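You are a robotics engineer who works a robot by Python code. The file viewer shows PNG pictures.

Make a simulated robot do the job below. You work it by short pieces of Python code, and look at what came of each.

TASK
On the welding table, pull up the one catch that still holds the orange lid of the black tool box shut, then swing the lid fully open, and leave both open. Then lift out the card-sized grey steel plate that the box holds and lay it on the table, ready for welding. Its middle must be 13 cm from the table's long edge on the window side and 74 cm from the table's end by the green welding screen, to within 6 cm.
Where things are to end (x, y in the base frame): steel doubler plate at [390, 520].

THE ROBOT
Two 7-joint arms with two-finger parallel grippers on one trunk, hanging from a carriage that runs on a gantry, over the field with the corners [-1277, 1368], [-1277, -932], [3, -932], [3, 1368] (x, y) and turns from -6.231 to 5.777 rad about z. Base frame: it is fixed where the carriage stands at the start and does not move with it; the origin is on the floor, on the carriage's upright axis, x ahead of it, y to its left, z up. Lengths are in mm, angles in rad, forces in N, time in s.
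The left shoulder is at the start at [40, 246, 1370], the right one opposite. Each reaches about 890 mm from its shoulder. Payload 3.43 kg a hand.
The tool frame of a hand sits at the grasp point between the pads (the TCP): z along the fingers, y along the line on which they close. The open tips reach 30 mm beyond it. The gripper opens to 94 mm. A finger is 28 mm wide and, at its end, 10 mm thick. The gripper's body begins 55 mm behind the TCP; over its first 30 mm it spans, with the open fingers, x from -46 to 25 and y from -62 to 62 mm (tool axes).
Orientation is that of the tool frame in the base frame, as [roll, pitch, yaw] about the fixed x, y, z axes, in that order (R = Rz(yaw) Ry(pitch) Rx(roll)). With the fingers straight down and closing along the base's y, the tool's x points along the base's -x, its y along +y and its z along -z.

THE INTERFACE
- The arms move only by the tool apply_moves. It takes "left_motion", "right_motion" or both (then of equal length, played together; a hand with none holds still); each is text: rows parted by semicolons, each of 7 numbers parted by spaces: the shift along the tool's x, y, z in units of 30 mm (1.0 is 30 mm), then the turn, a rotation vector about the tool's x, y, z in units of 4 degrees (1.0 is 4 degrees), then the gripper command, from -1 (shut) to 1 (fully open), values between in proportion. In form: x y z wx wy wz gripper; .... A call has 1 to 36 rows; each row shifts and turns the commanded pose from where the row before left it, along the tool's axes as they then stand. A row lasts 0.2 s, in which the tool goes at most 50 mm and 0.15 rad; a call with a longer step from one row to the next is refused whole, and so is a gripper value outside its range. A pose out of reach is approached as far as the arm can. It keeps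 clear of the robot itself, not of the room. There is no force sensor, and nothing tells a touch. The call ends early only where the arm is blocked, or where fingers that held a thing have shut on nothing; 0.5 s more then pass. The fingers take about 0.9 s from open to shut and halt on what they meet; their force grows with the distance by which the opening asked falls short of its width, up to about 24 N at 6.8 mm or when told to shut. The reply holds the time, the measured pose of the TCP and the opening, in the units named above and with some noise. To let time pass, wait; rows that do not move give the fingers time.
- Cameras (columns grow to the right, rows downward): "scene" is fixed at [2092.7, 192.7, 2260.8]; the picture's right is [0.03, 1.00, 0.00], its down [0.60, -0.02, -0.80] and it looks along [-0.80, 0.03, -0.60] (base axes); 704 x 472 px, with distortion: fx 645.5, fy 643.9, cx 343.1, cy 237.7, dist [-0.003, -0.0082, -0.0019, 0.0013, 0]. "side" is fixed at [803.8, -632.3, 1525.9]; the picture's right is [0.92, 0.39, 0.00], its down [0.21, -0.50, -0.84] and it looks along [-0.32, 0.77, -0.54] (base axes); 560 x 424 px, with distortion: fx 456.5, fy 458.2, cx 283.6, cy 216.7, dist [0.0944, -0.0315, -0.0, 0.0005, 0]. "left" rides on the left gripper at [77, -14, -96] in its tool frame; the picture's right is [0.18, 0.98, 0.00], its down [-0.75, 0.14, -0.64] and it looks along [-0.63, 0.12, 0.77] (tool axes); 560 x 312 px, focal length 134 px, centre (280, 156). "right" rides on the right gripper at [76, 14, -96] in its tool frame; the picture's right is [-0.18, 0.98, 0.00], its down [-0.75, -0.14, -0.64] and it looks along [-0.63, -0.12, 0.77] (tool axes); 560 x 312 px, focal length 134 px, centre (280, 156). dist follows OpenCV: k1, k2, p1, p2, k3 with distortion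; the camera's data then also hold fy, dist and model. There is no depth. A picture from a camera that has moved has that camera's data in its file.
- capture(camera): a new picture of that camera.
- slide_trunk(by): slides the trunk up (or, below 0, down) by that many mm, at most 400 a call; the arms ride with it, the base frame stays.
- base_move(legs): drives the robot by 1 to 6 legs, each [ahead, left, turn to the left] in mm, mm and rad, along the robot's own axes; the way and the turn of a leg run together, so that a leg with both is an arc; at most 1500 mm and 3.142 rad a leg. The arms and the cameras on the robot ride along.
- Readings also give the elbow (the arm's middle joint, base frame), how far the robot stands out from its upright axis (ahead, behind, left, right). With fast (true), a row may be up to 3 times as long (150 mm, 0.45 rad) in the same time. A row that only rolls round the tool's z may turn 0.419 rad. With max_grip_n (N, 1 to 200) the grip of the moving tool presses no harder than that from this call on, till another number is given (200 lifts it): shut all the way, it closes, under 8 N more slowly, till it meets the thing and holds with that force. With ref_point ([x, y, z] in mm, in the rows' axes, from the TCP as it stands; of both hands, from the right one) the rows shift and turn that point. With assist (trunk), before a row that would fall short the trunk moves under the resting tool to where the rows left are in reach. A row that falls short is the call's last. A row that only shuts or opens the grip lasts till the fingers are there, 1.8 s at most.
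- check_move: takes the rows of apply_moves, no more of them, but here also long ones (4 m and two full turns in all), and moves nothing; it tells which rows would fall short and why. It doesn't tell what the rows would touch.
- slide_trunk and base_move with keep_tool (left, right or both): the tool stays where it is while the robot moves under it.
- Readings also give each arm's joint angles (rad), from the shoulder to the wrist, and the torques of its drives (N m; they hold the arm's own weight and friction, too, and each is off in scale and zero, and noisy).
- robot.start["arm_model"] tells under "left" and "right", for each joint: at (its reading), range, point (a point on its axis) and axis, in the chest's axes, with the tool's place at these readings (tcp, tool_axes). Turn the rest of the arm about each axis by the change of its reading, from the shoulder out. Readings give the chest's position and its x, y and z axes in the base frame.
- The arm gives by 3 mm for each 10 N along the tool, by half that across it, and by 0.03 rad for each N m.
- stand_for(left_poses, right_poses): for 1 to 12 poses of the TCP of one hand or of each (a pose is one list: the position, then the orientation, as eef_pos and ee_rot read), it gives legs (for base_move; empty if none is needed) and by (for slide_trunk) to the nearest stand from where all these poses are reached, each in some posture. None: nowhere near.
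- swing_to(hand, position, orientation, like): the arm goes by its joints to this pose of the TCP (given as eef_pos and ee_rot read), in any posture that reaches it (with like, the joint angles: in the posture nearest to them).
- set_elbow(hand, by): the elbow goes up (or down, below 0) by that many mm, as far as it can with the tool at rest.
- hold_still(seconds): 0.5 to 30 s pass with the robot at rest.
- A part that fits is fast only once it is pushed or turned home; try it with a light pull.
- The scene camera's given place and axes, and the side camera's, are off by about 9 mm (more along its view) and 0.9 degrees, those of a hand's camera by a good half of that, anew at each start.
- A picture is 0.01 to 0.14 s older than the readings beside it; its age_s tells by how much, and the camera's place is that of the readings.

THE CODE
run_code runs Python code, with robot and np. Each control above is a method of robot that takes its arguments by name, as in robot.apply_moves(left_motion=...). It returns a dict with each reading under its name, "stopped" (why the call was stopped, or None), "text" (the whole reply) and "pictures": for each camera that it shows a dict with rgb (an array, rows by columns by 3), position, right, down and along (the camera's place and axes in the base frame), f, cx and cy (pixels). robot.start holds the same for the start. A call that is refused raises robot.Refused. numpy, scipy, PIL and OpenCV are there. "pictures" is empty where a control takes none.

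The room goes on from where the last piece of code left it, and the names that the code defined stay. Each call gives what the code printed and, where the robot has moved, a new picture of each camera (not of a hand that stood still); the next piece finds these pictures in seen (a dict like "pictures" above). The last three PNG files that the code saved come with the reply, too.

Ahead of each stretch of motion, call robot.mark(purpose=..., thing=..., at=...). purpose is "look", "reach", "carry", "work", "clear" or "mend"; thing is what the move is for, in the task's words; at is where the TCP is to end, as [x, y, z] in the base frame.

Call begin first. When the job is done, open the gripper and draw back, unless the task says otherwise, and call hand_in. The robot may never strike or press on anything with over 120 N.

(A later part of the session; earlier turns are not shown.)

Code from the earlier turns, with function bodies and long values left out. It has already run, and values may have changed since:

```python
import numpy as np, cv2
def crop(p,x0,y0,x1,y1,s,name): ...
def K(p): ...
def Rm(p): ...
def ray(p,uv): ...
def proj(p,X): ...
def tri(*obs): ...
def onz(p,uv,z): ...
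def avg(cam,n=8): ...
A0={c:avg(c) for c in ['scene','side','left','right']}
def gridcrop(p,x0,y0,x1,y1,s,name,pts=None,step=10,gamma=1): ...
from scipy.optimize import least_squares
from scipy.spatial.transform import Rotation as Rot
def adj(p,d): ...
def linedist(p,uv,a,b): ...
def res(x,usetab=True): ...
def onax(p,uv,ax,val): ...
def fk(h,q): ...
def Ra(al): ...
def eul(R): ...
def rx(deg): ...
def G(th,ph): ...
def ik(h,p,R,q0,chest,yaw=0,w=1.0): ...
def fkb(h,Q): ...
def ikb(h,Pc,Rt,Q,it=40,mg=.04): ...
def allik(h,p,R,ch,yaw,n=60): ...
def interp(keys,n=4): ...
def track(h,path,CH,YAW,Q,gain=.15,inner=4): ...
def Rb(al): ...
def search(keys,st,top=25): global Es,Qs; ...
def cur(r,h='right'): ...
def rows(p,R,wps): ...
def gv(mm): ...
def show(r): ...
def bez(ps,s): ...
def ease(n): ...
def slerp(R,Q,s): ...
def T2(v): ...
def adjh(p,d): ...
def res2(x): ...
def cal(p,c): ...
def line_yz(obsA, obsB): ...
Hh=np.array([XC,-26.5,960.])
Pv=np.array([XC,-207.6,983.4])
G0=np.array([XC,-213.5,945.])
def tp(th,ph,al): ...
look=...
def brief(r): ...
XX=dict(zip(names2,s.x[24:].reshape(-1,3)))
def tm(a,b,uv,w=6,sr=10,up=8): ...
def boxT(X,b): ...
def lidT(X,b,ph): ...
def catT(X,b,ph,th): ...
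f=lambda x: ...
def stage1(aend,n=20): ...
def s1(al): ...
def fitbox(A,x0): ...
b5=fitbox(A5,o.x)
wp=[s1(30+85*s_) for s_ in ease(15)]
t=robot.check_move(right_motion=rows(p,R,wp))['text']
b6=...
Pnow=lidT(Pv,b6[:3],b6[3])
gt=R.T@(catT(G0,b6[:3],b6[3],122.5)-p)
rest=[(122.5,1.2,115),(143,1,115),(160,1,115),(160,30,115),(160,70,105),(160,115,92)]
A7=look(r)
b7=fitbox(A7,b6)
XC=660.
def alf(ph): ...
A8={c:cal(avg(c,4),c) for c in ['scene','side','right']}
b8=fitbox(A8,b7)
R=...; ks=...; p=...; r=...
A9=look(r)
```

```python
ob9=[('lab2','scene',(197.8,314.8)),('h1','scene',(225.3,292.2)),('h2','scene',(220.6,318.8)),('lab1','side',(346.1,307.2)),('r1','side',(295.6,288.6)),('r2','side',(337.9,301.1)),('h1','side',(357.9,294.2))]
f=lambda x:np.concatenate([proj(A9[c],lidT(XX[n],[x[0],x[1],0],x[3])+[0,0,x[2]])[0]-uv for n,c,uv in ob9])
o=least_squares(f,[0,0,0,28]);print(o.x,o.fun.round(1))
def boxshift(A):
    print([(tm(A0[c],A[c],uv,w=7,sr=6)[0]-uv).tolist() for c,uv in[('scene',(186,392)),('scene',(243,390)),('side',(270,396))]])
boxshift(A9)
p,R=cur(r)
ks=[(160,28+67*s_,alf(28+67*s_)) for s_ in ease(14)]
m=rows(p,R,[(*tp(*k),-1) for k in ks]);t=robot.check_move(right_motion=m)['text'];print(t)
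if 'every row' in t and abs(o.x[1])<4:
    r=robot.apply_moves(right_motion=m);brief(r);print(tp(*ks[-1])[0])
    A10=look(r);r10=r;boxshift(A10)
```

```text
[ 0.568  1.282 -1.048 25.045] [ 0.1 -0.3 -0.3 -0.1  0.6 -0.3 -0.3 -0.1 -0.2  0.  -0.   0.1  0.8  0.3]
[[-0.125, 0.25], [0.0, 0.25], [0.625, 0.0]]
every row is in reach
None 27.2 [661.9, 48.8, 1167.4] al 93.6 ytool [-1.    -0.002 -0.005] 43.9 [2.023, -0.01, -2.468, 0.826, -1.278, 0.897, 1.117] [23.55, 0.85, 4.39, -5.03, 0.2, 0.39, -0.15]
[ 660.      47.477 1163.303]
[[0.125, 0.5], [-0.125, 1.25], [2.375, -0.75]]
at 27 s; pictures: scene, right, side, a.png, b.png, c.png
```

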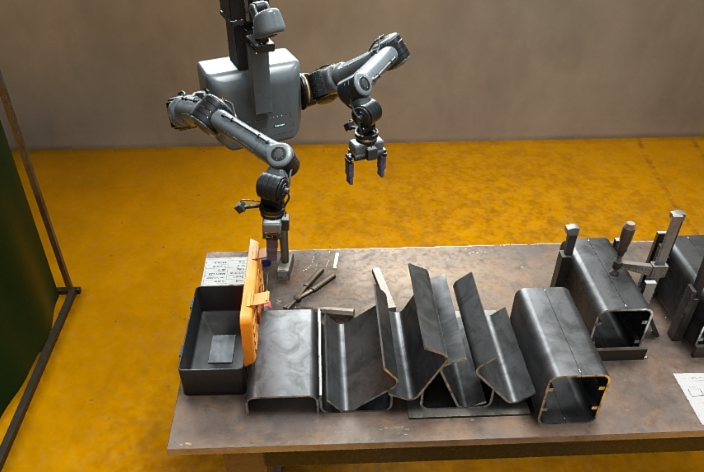

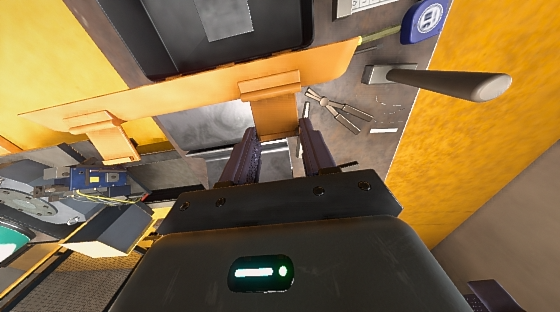

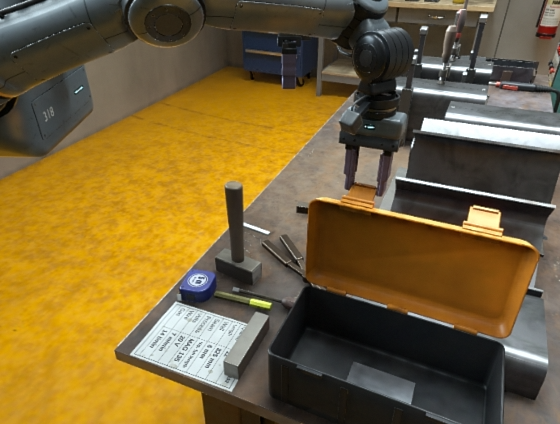

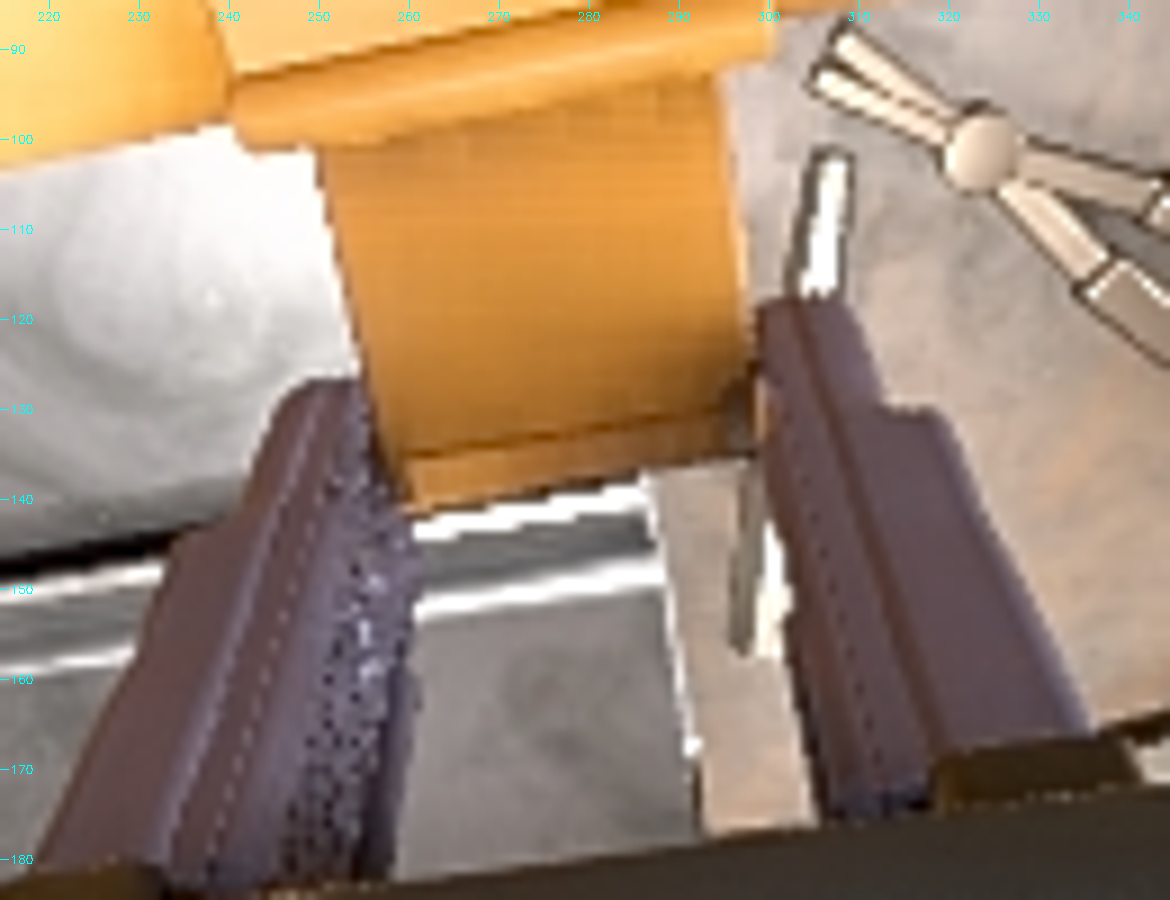

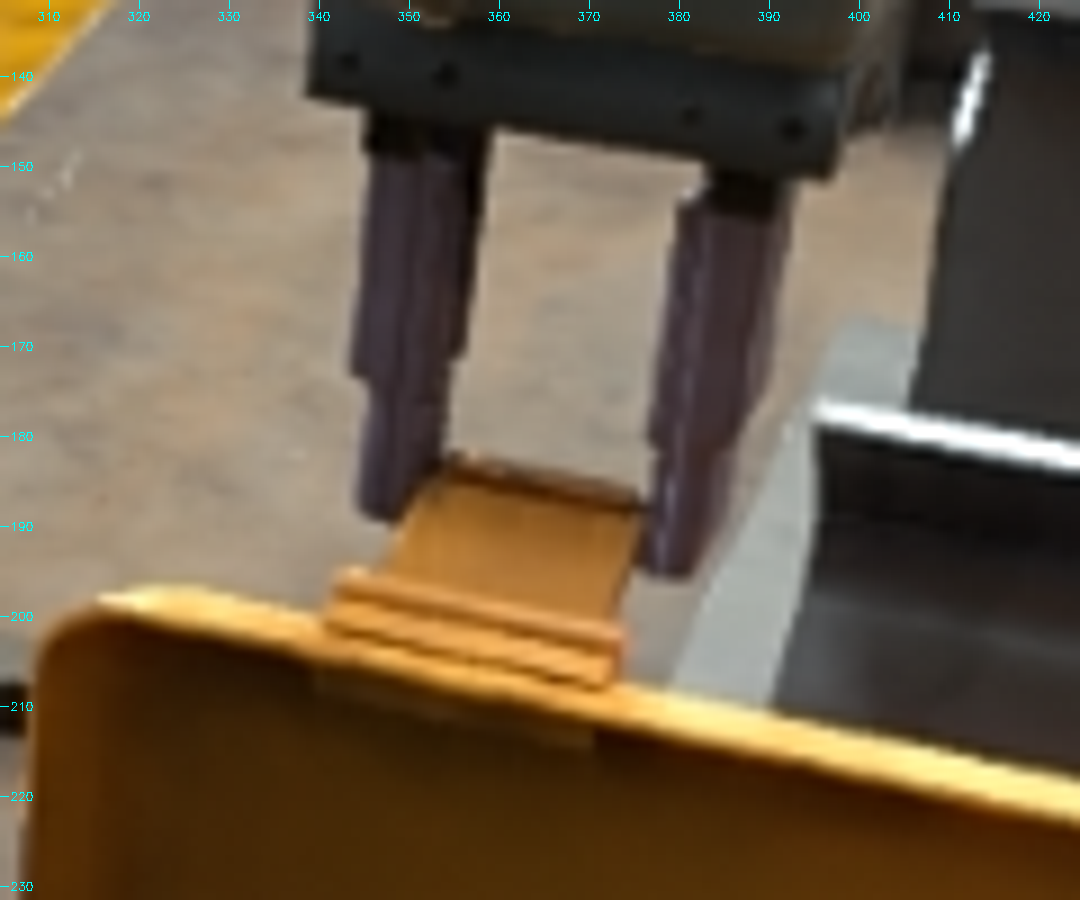

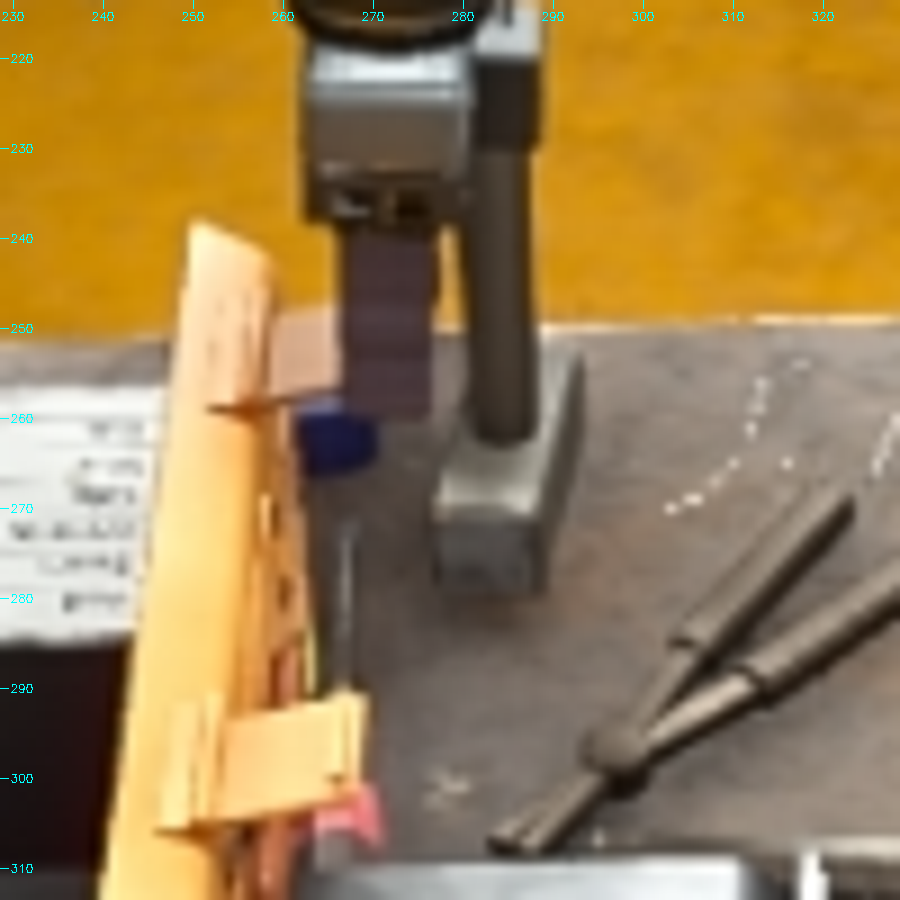

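```python
gridcrop(A10['side'],255,270,525,424,4.5,'a.png',gamma=.55)
gridcrop(A10['scene'],170,275,280,400,8,'b.png',gamma=.55)
gridcrop(A10['right'],90,0,380,110,4,'c.png',gamma=.6)
print(tri((A10['side'],(373.5,202)),(A10['scene'],(257.3,258)),(A10['right'],(241,100.5))),[lidT(XX['m2'],[3,0,0],a).round(1) for a in(92,95,98)])
```

```text
(array([ 688.5,    6.6, 1140.1]), [0.9, 0.5, 0.9]) [array([ 688.3,    6. , 1143.6]), array([ 688.3,   15.6, 1141.7]), array([ 688.3,   25. , 1139.2])]
at 27 s; pictures: a.png, b.png, c.png
```

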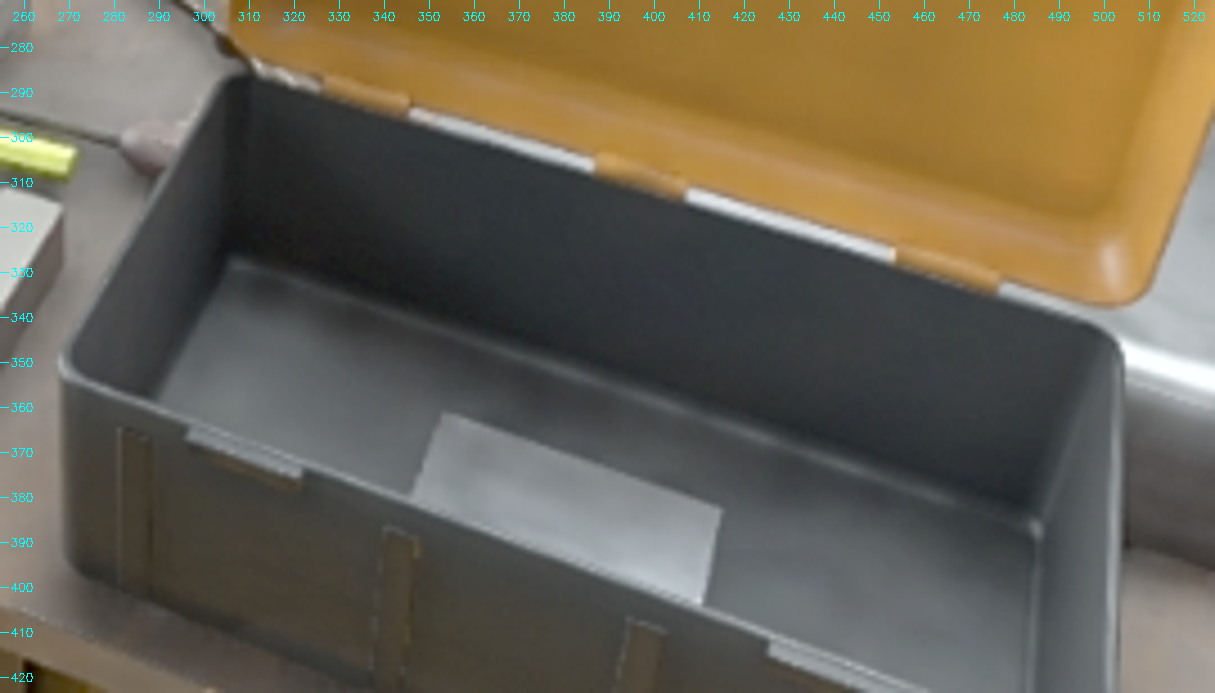

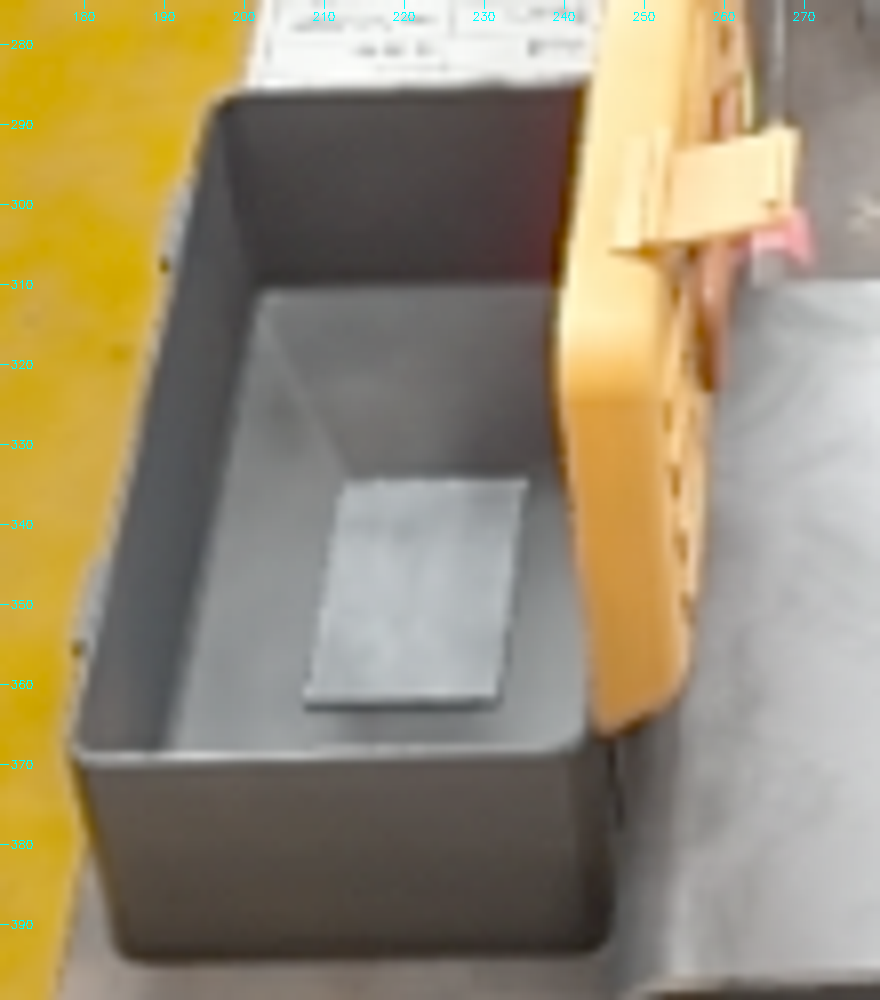

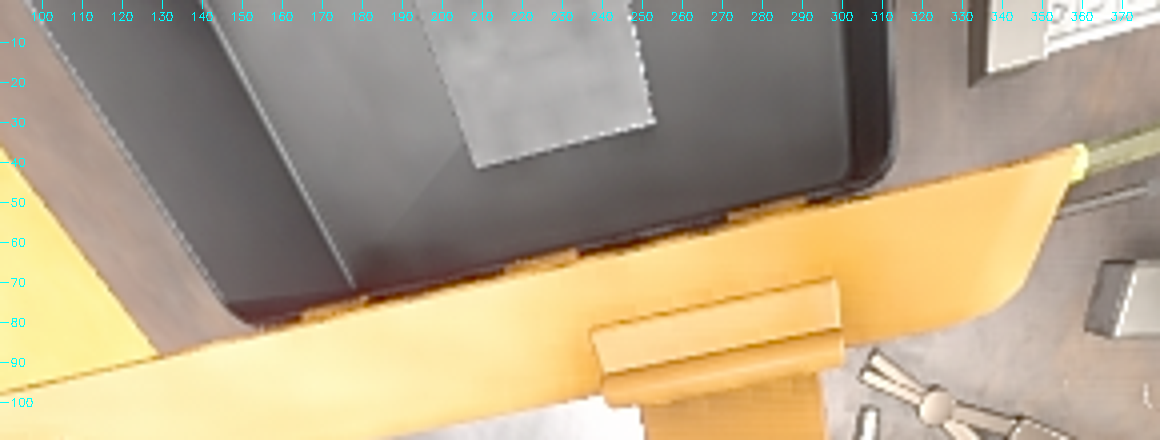

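```python
p,R=cur(r);Hh=np.array([XC,-28,958.3]);g10=p+R@gt;g10[0]=661
def lp(d):
    Q=Rb(93.6-0.3*d);return (Hh+rx(d)@(g10-Hh)-Q@gt,Q,-1)
def rimshift(A):
    return np.array([tm(A10[c],A[c],uv,w=7,sr=8)[0]-uv for c,uv in[('side',(272,352)),('side',(299,366)),('side',(428,413)),('scene',(180,367)),('scene',(196,288))]])
d=0
while d<25:
    p,R=cur(r)
    r=robot.apply_moves(right_motion=rows(p,R,[lp(d+2),lp(d+4.3),lp(d+6)]));d+=6;brief(r)
    Ax={c:cal(avg(c,3),c) for c in['side','scene']};sh=rimshift(Ax);print(d,lp(d)[0],sh.tolist())
    if r['stopped'] or -np.median(sh[:3,1])>1.0 or abs(sh[3:,0]).mean()>.8:break
A11=look(r);r11=r
```

```text
None 28.3 [662.8, 67.3, 1157.3] al 91.9 ytool [-1.    -0.002 -0.004] 43.7 [1.983, -0.049, -2.468, 0.763, -1.255, 0.915, 1.136] [23.97, 2.46, 3.37, -3.86, -0.02, 0.4, -0.15]
6 [ 661.      67.403 1157.813] [[0.0, 0.0], [0.125, 0.0], [0.5, -0.25], [0.25, 0.0], [0.0, 0.0]]
None 29.4 [661.4, 85.6, 1147.6] al 89.9 ytool [-1.    -0.001 -0.001] 44.1 [1.951, -0.059, -2.438, 0.731, -1.23, 0.904, 1.162] [23.82, 2.34, 3.84, -3.87, -0.03, 0.68, -0.1]
12 [ 661.      84.919 1146.246] [[-0.125, 0.0], [0.125, -0.125], [0.25, -1.0], [0.875, 0.0], [0.0, 0.0]]
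None 30.4 [659.1, 101.9, 1135.1] al 88.1 ytool [-1.    -0.001 -0.005] 43.6 [1.918, -0.066, -2.398, 0.714, -1.203, 0.869, 1.19] [22.29, 1.8, 4.24, -3.23, -0.14, 0.68, 0.08]
18 [ 661.     101.148 1132.822] [[-0.25, 0.375], [-0.125, 0.0], [0.25, -1.25], [1.0, -0.125], [0.125, -0.125]]
None 31.5 [660.7, 115.8, 1114.3] al 86.3 ytool [-1.     0.002  0.011] 44.3 [1.864, -0.094, -2.409, 0.646, -1.162, 0.89, 1.206] [23.15, 3.12, 2.72, -3.71, 0.14, -0.05, -0.11]
24 [ 661.     115.904 1117.689] [[1.0, -7.125], [1.125, -7.75], [4.875, -8.0], [2.25, -2.375], [1.0, -2.25]]
at 31 s; pictures: scene, right, side, a.png, b.png, c.png
```

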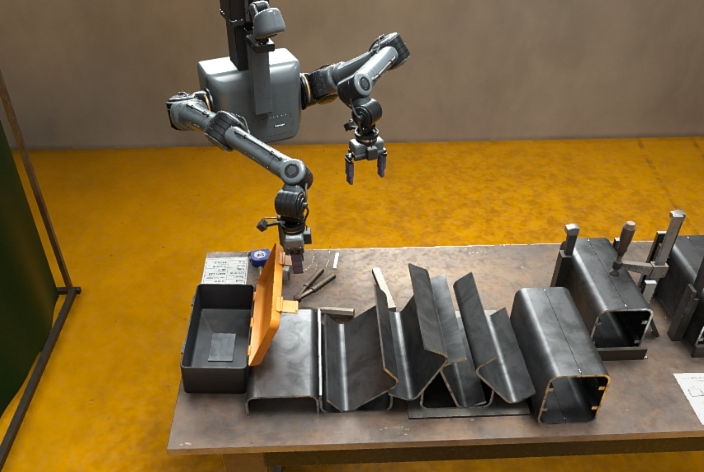

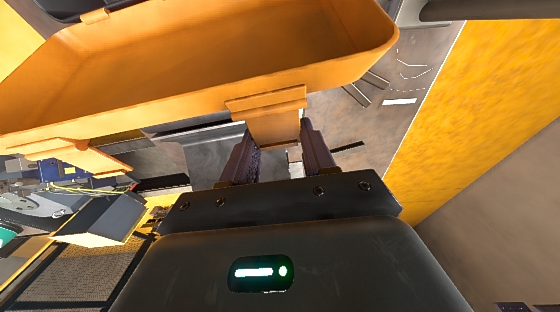

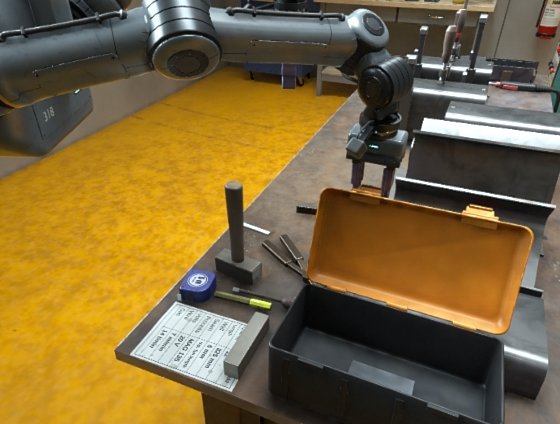

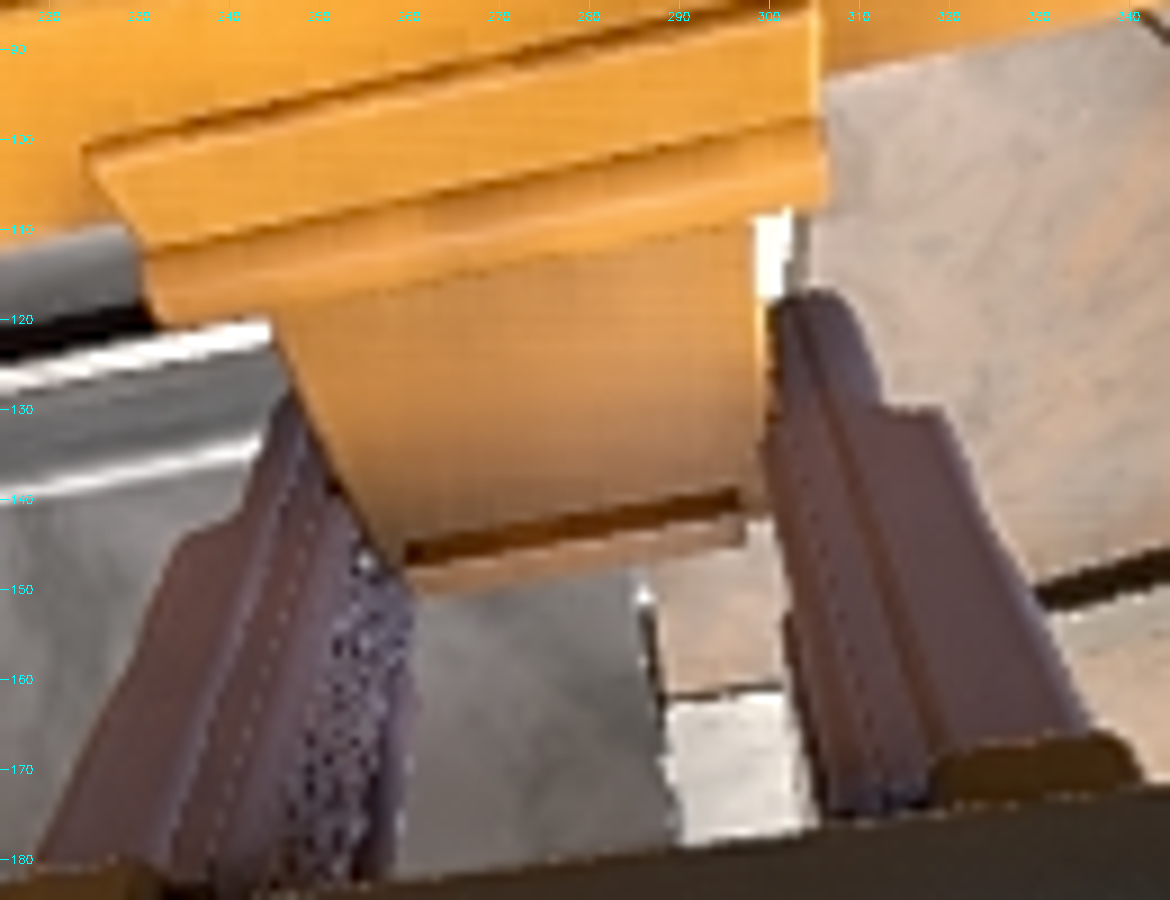

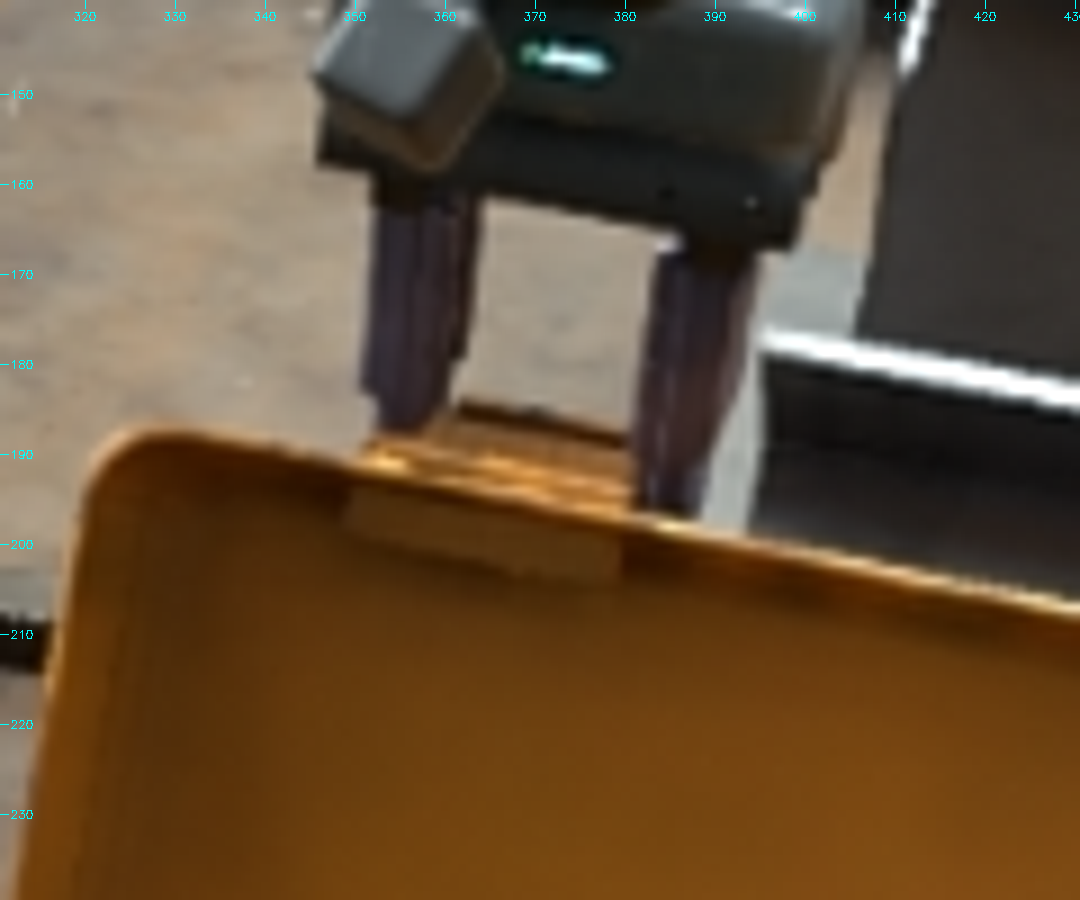

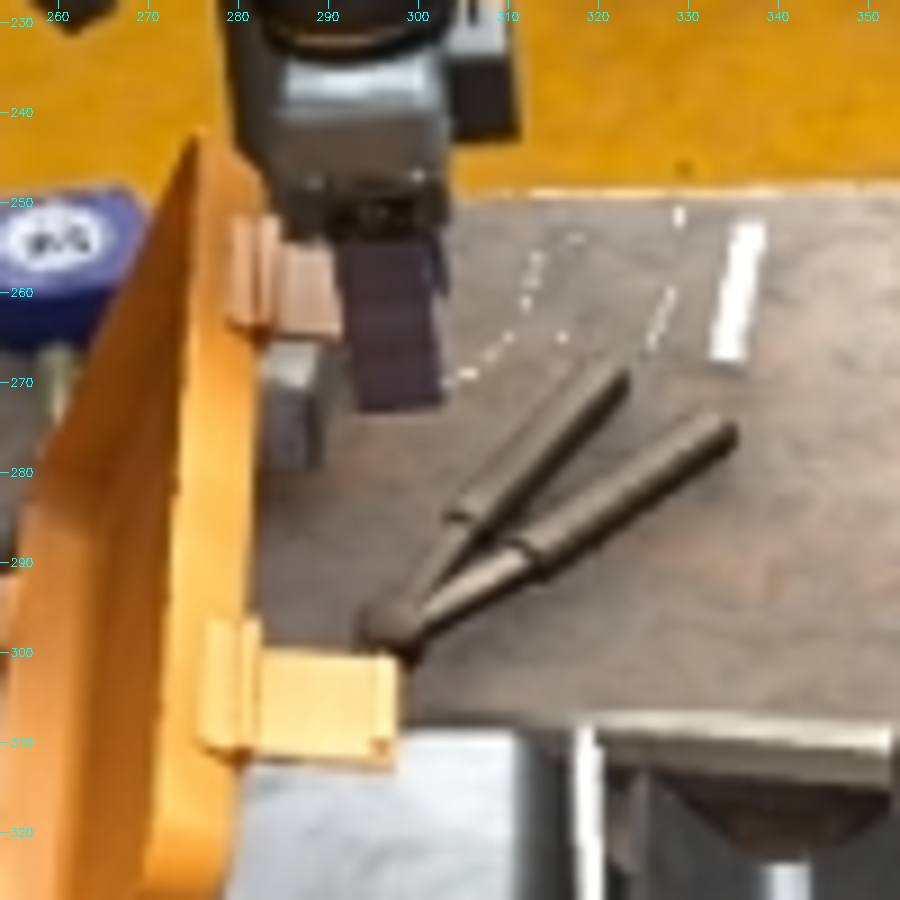

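```python
E=np.array([XC,-33,851.])
for dl in(2.5,3,3.5):
    print(dl,[(proj(A10[c],E+rx(dl)@(np.array(X)-E))-proj(A10[c],X)).round(2).tolist() for c,X in[('side',[640,-205,959]),('scene',[915,-200,959]),('scene',[595,-200,959])]])
pc=[tri((A10['scene'],(235.4,334.5)),(A10['side'],(353.4,361)),(A10['right'],(253.3,30.5))),tri((A10['scene'],(231.6,361.8)),(A10['side'],(415,382.8)),(A10['right'],(209,41.3)))];print(pc)
zp=np.mean([q[0][2] for q in pc]);print([onz(A10['scene'],uv,zp) for uv in[(212.4,334.6),(235.4,334.5),(231.6,361.8),(207.6,361.6)]])
p,R=cur(r);g=p+R@np.array([-5,0,12.])
dl=2.6
wp=[(p+(E+rx(-dl*s_)@(g-E)-g),R,-1) for s_ in(.4,.8,1)];wp.append((wp[-1][0],R,gv(62)))
r=robot.apply_moves(right_motion=rows(p,R,wp));brief(r)
A12={c:cal(avg(c,6),c) for c in ['scene','side','right']};r12=r;print(rimshift(A12).tolist())
gridcrop(A12['side'],330,345,440,415,10,'a.png',gamma=.55)
gridcrop(A12['scene'],170,230,320,400,6,'b.png',gamma=.6)
gridcrop(A12['right'],215,85,345,185,8,'c.png')
```

```text
2.5 [[[1.3, -5.75]], [[1.42, -1.88]], [[1.27, -1.81]]]
3 [[[1.57, -6.9]], [[1.72, -2.26]], [[1.54, -2.17]]]
3.5 [[[1.84, -8.06]], [[2.03, -2.63]], [[1.82, -2.53]]]
[(array([703.3, -79.2, 857.6]), [2.4, 0.7, 2.4]), (array([811.3, -80.1, 856.7]), [2.4, 1.1, 2.2])]
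[array([ 700.1, -151.1,  857.2]), array([702.5, -81.7, 857.2]), array([811.8, -82.5, 857.2]), array([ 808.2, -151.8,  857.2])]
None 32.9 [660.5, 100.9, 1116.9] al 86.4 ytool [-1.     0.     0.012] 61.8 [1.887, -0.03, -2.344, 0.728, -1.182, 0.82, 1.197] [27.3, 2.86, 4.37, -5.38, 0.32, 0.09, -0.22]
[[-0.75, 0.625], [-0.5, 0.375], [-0.125, -0.25], [0.25, -0.125], [-0.125, -0.125]]
at 33 s; pictures: scene, right, side, a.png, b.png, c.png
```

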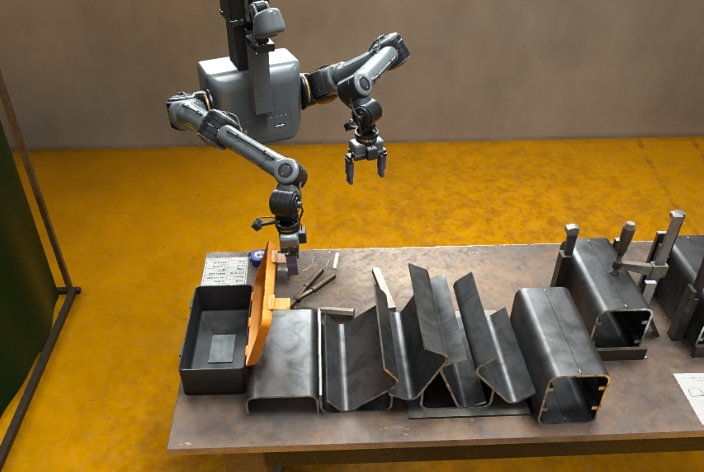

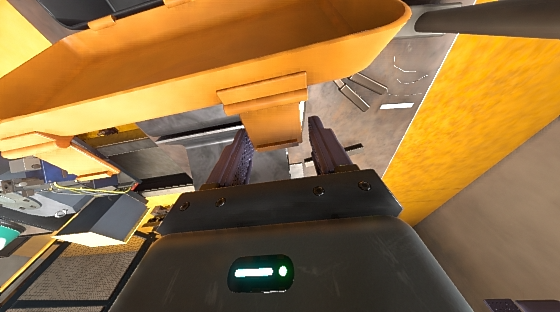

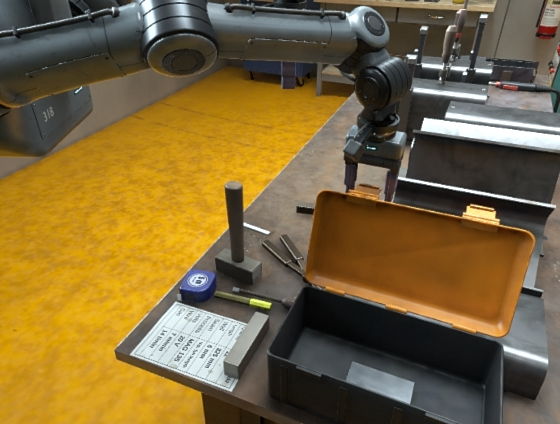

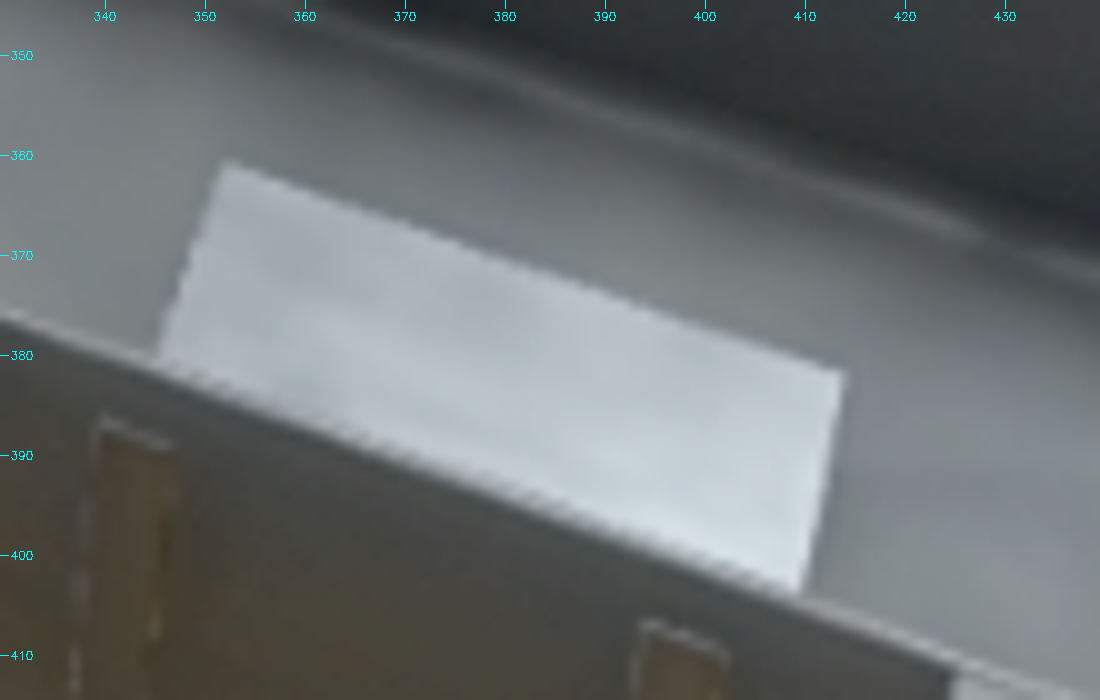

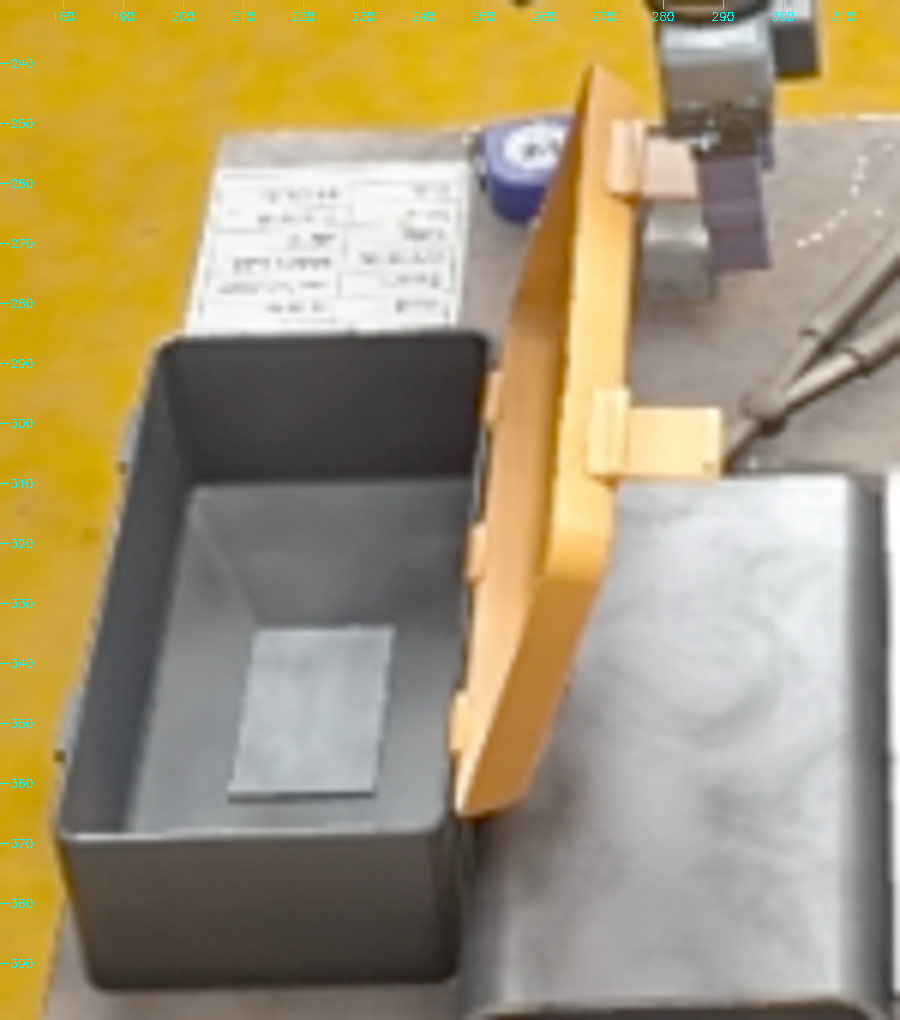

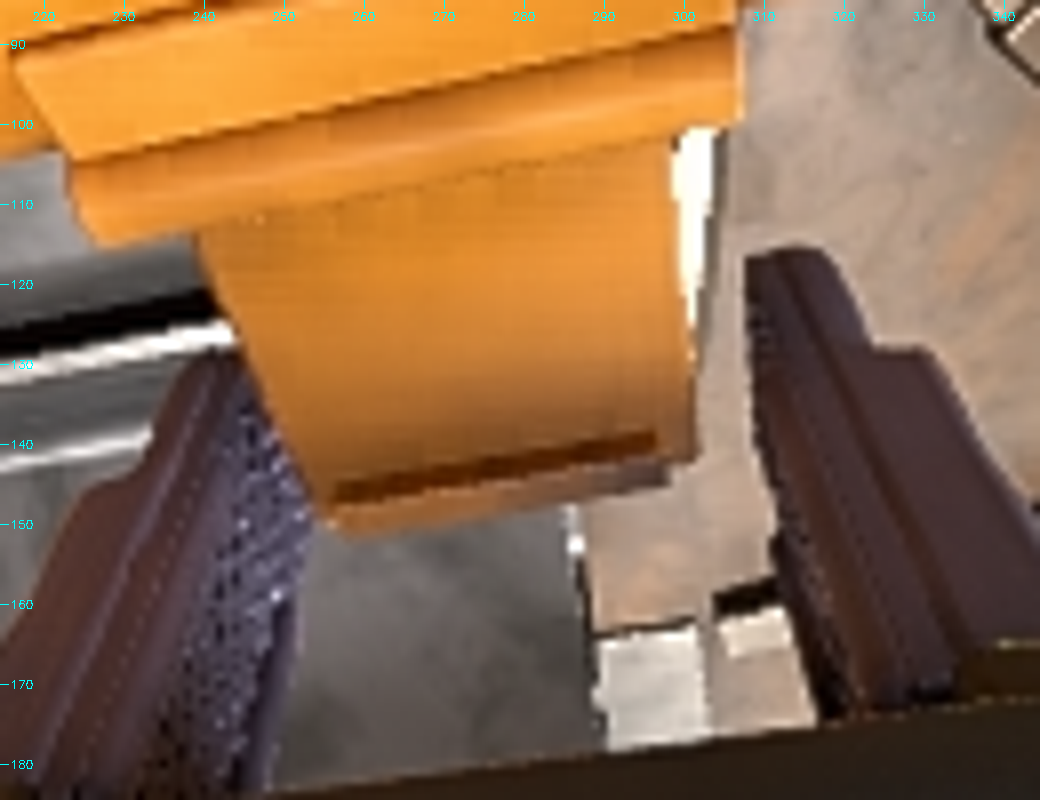

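```python
for a in(107,109,111):print(a,proj(A12['scene'],[lidT(XX['mo2'],[2,0,0],a),lidT(XX['oc2'],[2,0,0],a)]).ravel())
pc=[tri((A12['scene'],(234.9,333.8)),(A12['side'],(351.9,360.3))),tri((A12['scene'],(231.7,361.1)),(A12['side'],(414.2,381.8)))];print(pc)
print([onz(A12['side'],uv,858) for uv in[(351.9,360.3),(414.2,381.8),(345,380.3),(409.4,403.5)]])
p,R=cur(r)
PC=np.array([754.,-115.5,858.])
def Rd(yaw):return Rot.from_euler('z',yaw,degrees=True).as_matrix()@np.diag([-1.,1,-1])
def spl(pts,n):
    from scipy.interpolate import PchipInterpolator
    pts=np.array(pts,float);u=np.r_[0,np.cumsum(np.linalg.norm(np.diff(pts,axis=0),axis=1))];return PchipInterpolator(u/u[-1],pts)(ease(n)),ease(n)
def sm(x,a,b):x=np.clip((x-a)/(b-a),0,1);return x
for yw in(0,180):
    pts,ss=spl([p,[661,98,1168],[668,60,1200],[695,-15,1192],[735,-90,1110],[752,-114,1010],[754,-115.5,935]],19)
    wp=[(q,slerp(R,Rd(yw),sm(s_,.1,.82)),gv(62+26*sm(s_,.1,.6))) for q,s_ in zip(pts,ss)]
    print(yw,robot.check_move(right_motion=rows(p,R,wp+[(np.array([754,-115.5,z]),Rd(yw),.8) for z in(905,880)]))['text'])
    Q,E_=track('right',[(w[0],w[1]) for w in wp]+[(np.array([754,-115.5,882]),Rd(yw))],np.array([r['chest position']]),np.array([.382]),np.array([r['right_joint angles']]))
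    print(Q[0,-1],E_.max())
```

```text
107 [271.263 308.838 286.797 308.692]
109 [273.574 309.616 289.014 309.854]
111 [275.843 310.45  291.167 311.066]
[(array([702.3, -82.4, 861. ]), [0.8, 0.8]), (array([811. , -81.4, 860.2]), [0.8, 0.8])]
[array([701.3, -79.1, 858. ]), array([810.6, -78.8, 858. ]), array([ 701.7, -124.6,  858. ]), array([ 810.1, -123.9,  858. ])]
0 right hand would fall short: row 21 (row 21: joint 3 at its end (1 is at the shoulder); short by 25.0 mm and 0.0 rad; another posture of the arm reaches the last pose; with assist the robot looks for a place from which the rows are in reach)
[ 1.42   0.204 -2.526  0.416 -0.833  0.771  2.562] 10.591907853511593
180 right hand would fall short: row 20, 21 (row 20: joint 3 at its end (1 is at the shoulder); short by 8.0 mm and 0.0 rad; another posture of the arm reaches the last pose; with assist the robot looks for a place from which the rows are in reach)
[ 1.424  0.208 -2.526  0.427 -0.829  0.766 -0.576] 9.471788035698035
at 33 s; pictures: scene, side
```

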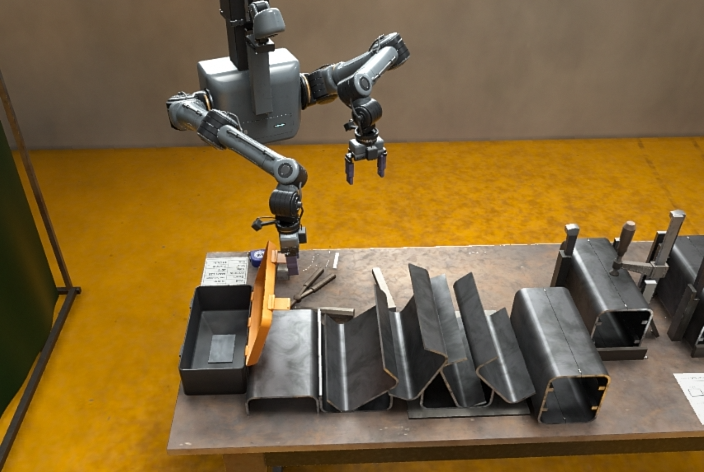

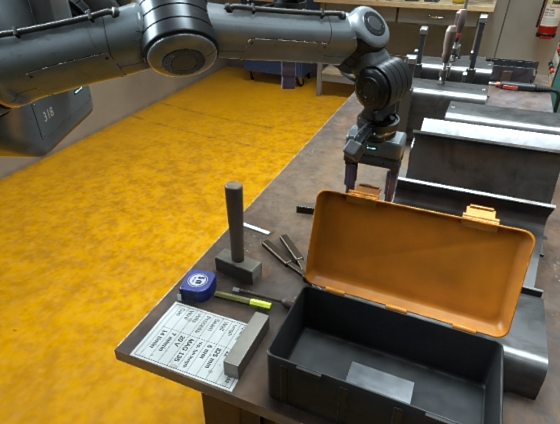

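```python
pts,ss=spl([p,[661,98,1168],[668,60,1200],[697,-18,1190],[738,-94,1105],[755,-116,1010]],17)
wp=[(q,slerp(R,Rd(0),sm(s_,.12,.95)),gv(62+26*sm(s_,.1,.6))) for q,s_ in zip(pts,ss)]
print(pts.round())
t=robot.check_move(right_motion=rows(p,R,wp+[(np.array([755,-116,z]),Rd(0),.8) for z in(980,955)]))['text'];print(t)
if 'every row' in t:
    robot.mark(purpose='reach',thing='the grey steel plate',at=[755,-116,884])
    r=robot.apply_moves(right_motion=rows(p,R,wp));brief(r)
    A13={c:cal(avg(c,6),c) for c in ['scene','side','right']};r13=r
    PL=[[x,y,859] for x in(701,810.5) for y in(-151,-81)]
    gridcrop(A13['right'],170,10,400,190,5,'a.png',pts=PL,gamma=.7)
    gridcrop(A13['scene'],170,250,300,400,7,'b.png',gamma=.6)
```

```text
[[ 661.  101. 1129.]
 [ 661.  100. 1151.]
 [ 661.   96. 1173.]
 [ 665.   76. 1194.]
 [ 670.   52. 1200.]
 [ 679.   27. 1198.]
 [ 689.    1. 1194.]
 [ 698.  -21. 1189.]
 [ 708.  -41. 1178.]
 [ 718.  -60. 1160.]
 [ 727.  -77. 1138.]
 [ 735.  -90. 1115.]
 [ 741.  -99. 1093.]
 [ 747. -106. 1069.]
 [ 751. -112. 1043.]
 [ 754. -115. 1021.]
 [ 755. -116. 1010.]]
every row is in reach
None 36.7 [753.2, -114.3, 1011.0] al 90.0 ytool [0.002 1.    0.001] 87.8 [1.623, 0.23, -2.353, 0.438, -1.234, 0.71, 2.267] [28.29, 0.99, 3.21, -4.66, 0.29, 0.05, -0.21]
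at 37 s; pictures: scene, right, side, a.png, b.png
```

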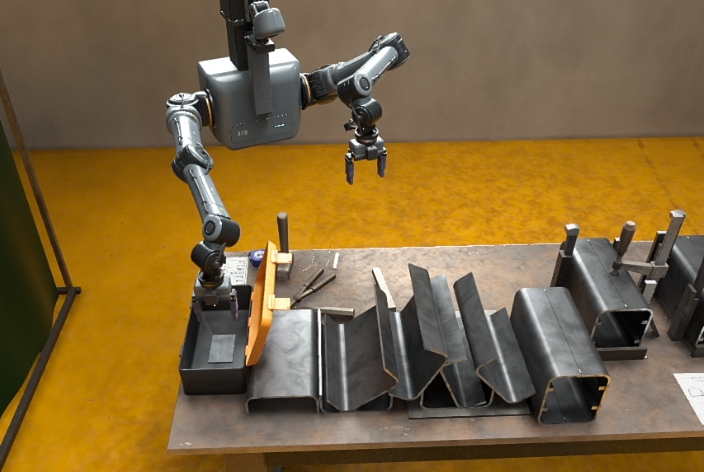

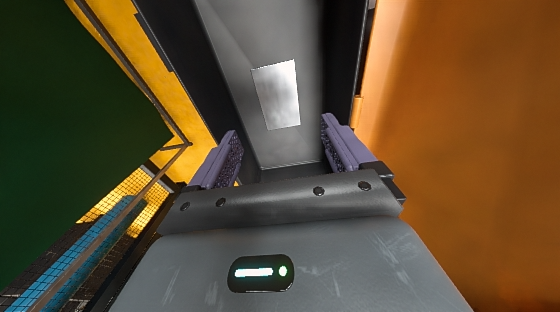

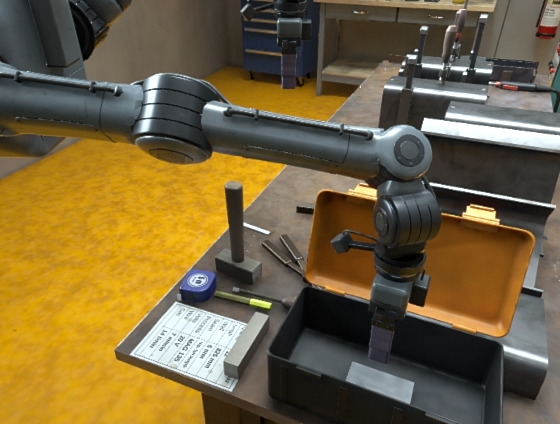

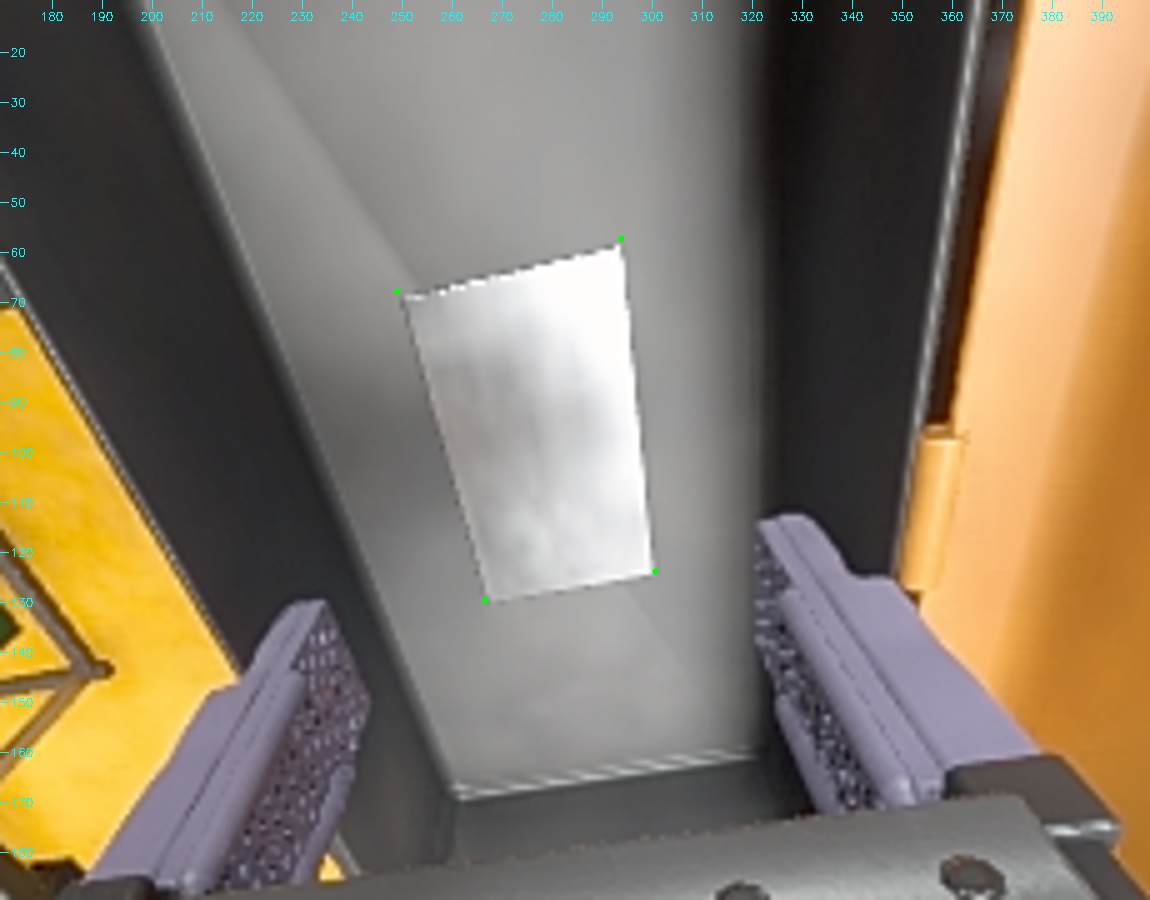

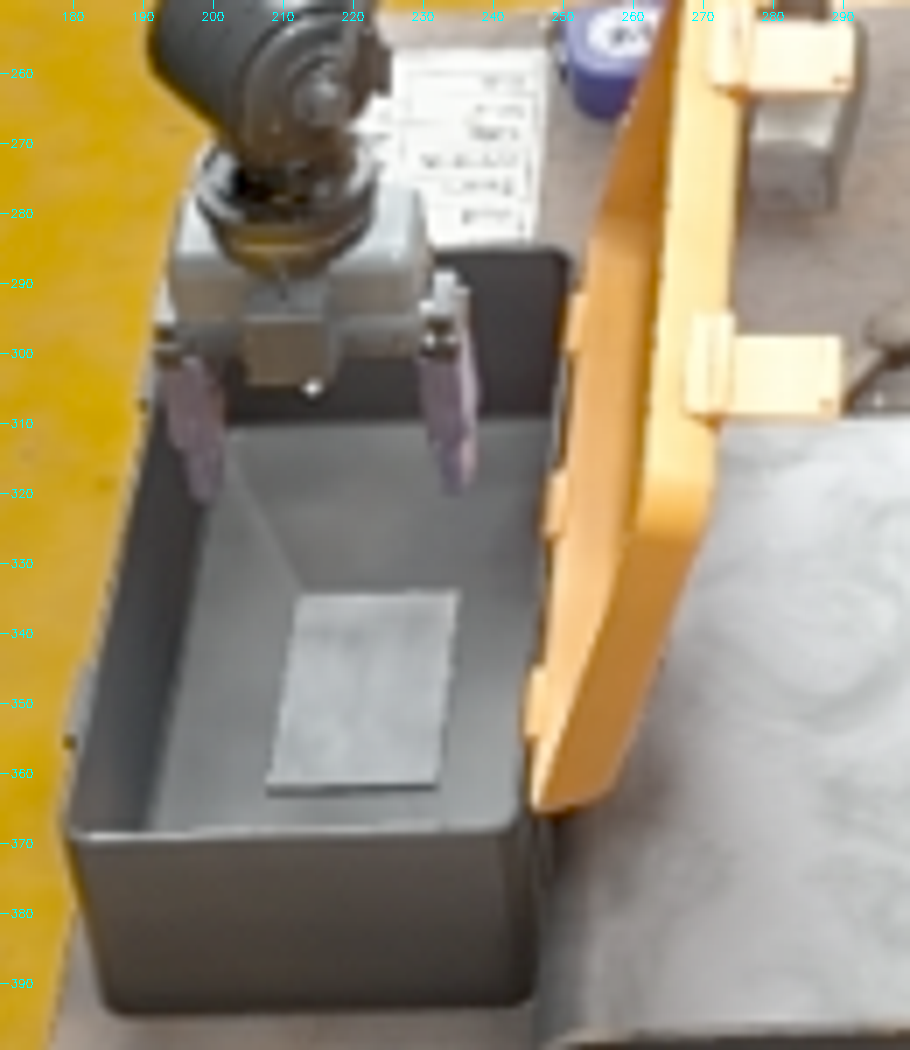

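```python
r=robot.slide_trunk(by=-100);brief(r)
A14={c:cal(avg(c,6),c) for c in ['scene','side','right']};r14=r
p,R=cur(r);hw=r['right_opening']/2
tips=[p+R@np.array([sx*13.5,sy*hw,30]) for sx in(-1,1) for sy in(-1,1)]
gridcrop(A14['right'],200,65,360,185,7,'a.png',pts=PL+tips,gamma=.7)
gridcrop(A14['side'],330,330,440,415,10,'b.png',pts=PL+tips,gamma=.55)
gridcrop(A14['scene'],185,305,255,375,13,'c.png',pts=PL+tips,gamma=.6)
```

```text
None 38.6 [754.7, -114.4, 913.3] al 89.9 ytool [0.001 1.    0.003] 87.8 [1.621, 0.23, -2.337, 0.429, -1.246, 0.698, 2.251] [27.46, 0.69, 3.25, -4.65, 0.36, 0.03, -0.11]
at 39 s; pictures: scene, right, left, side, a.png, b.png, c.png
```

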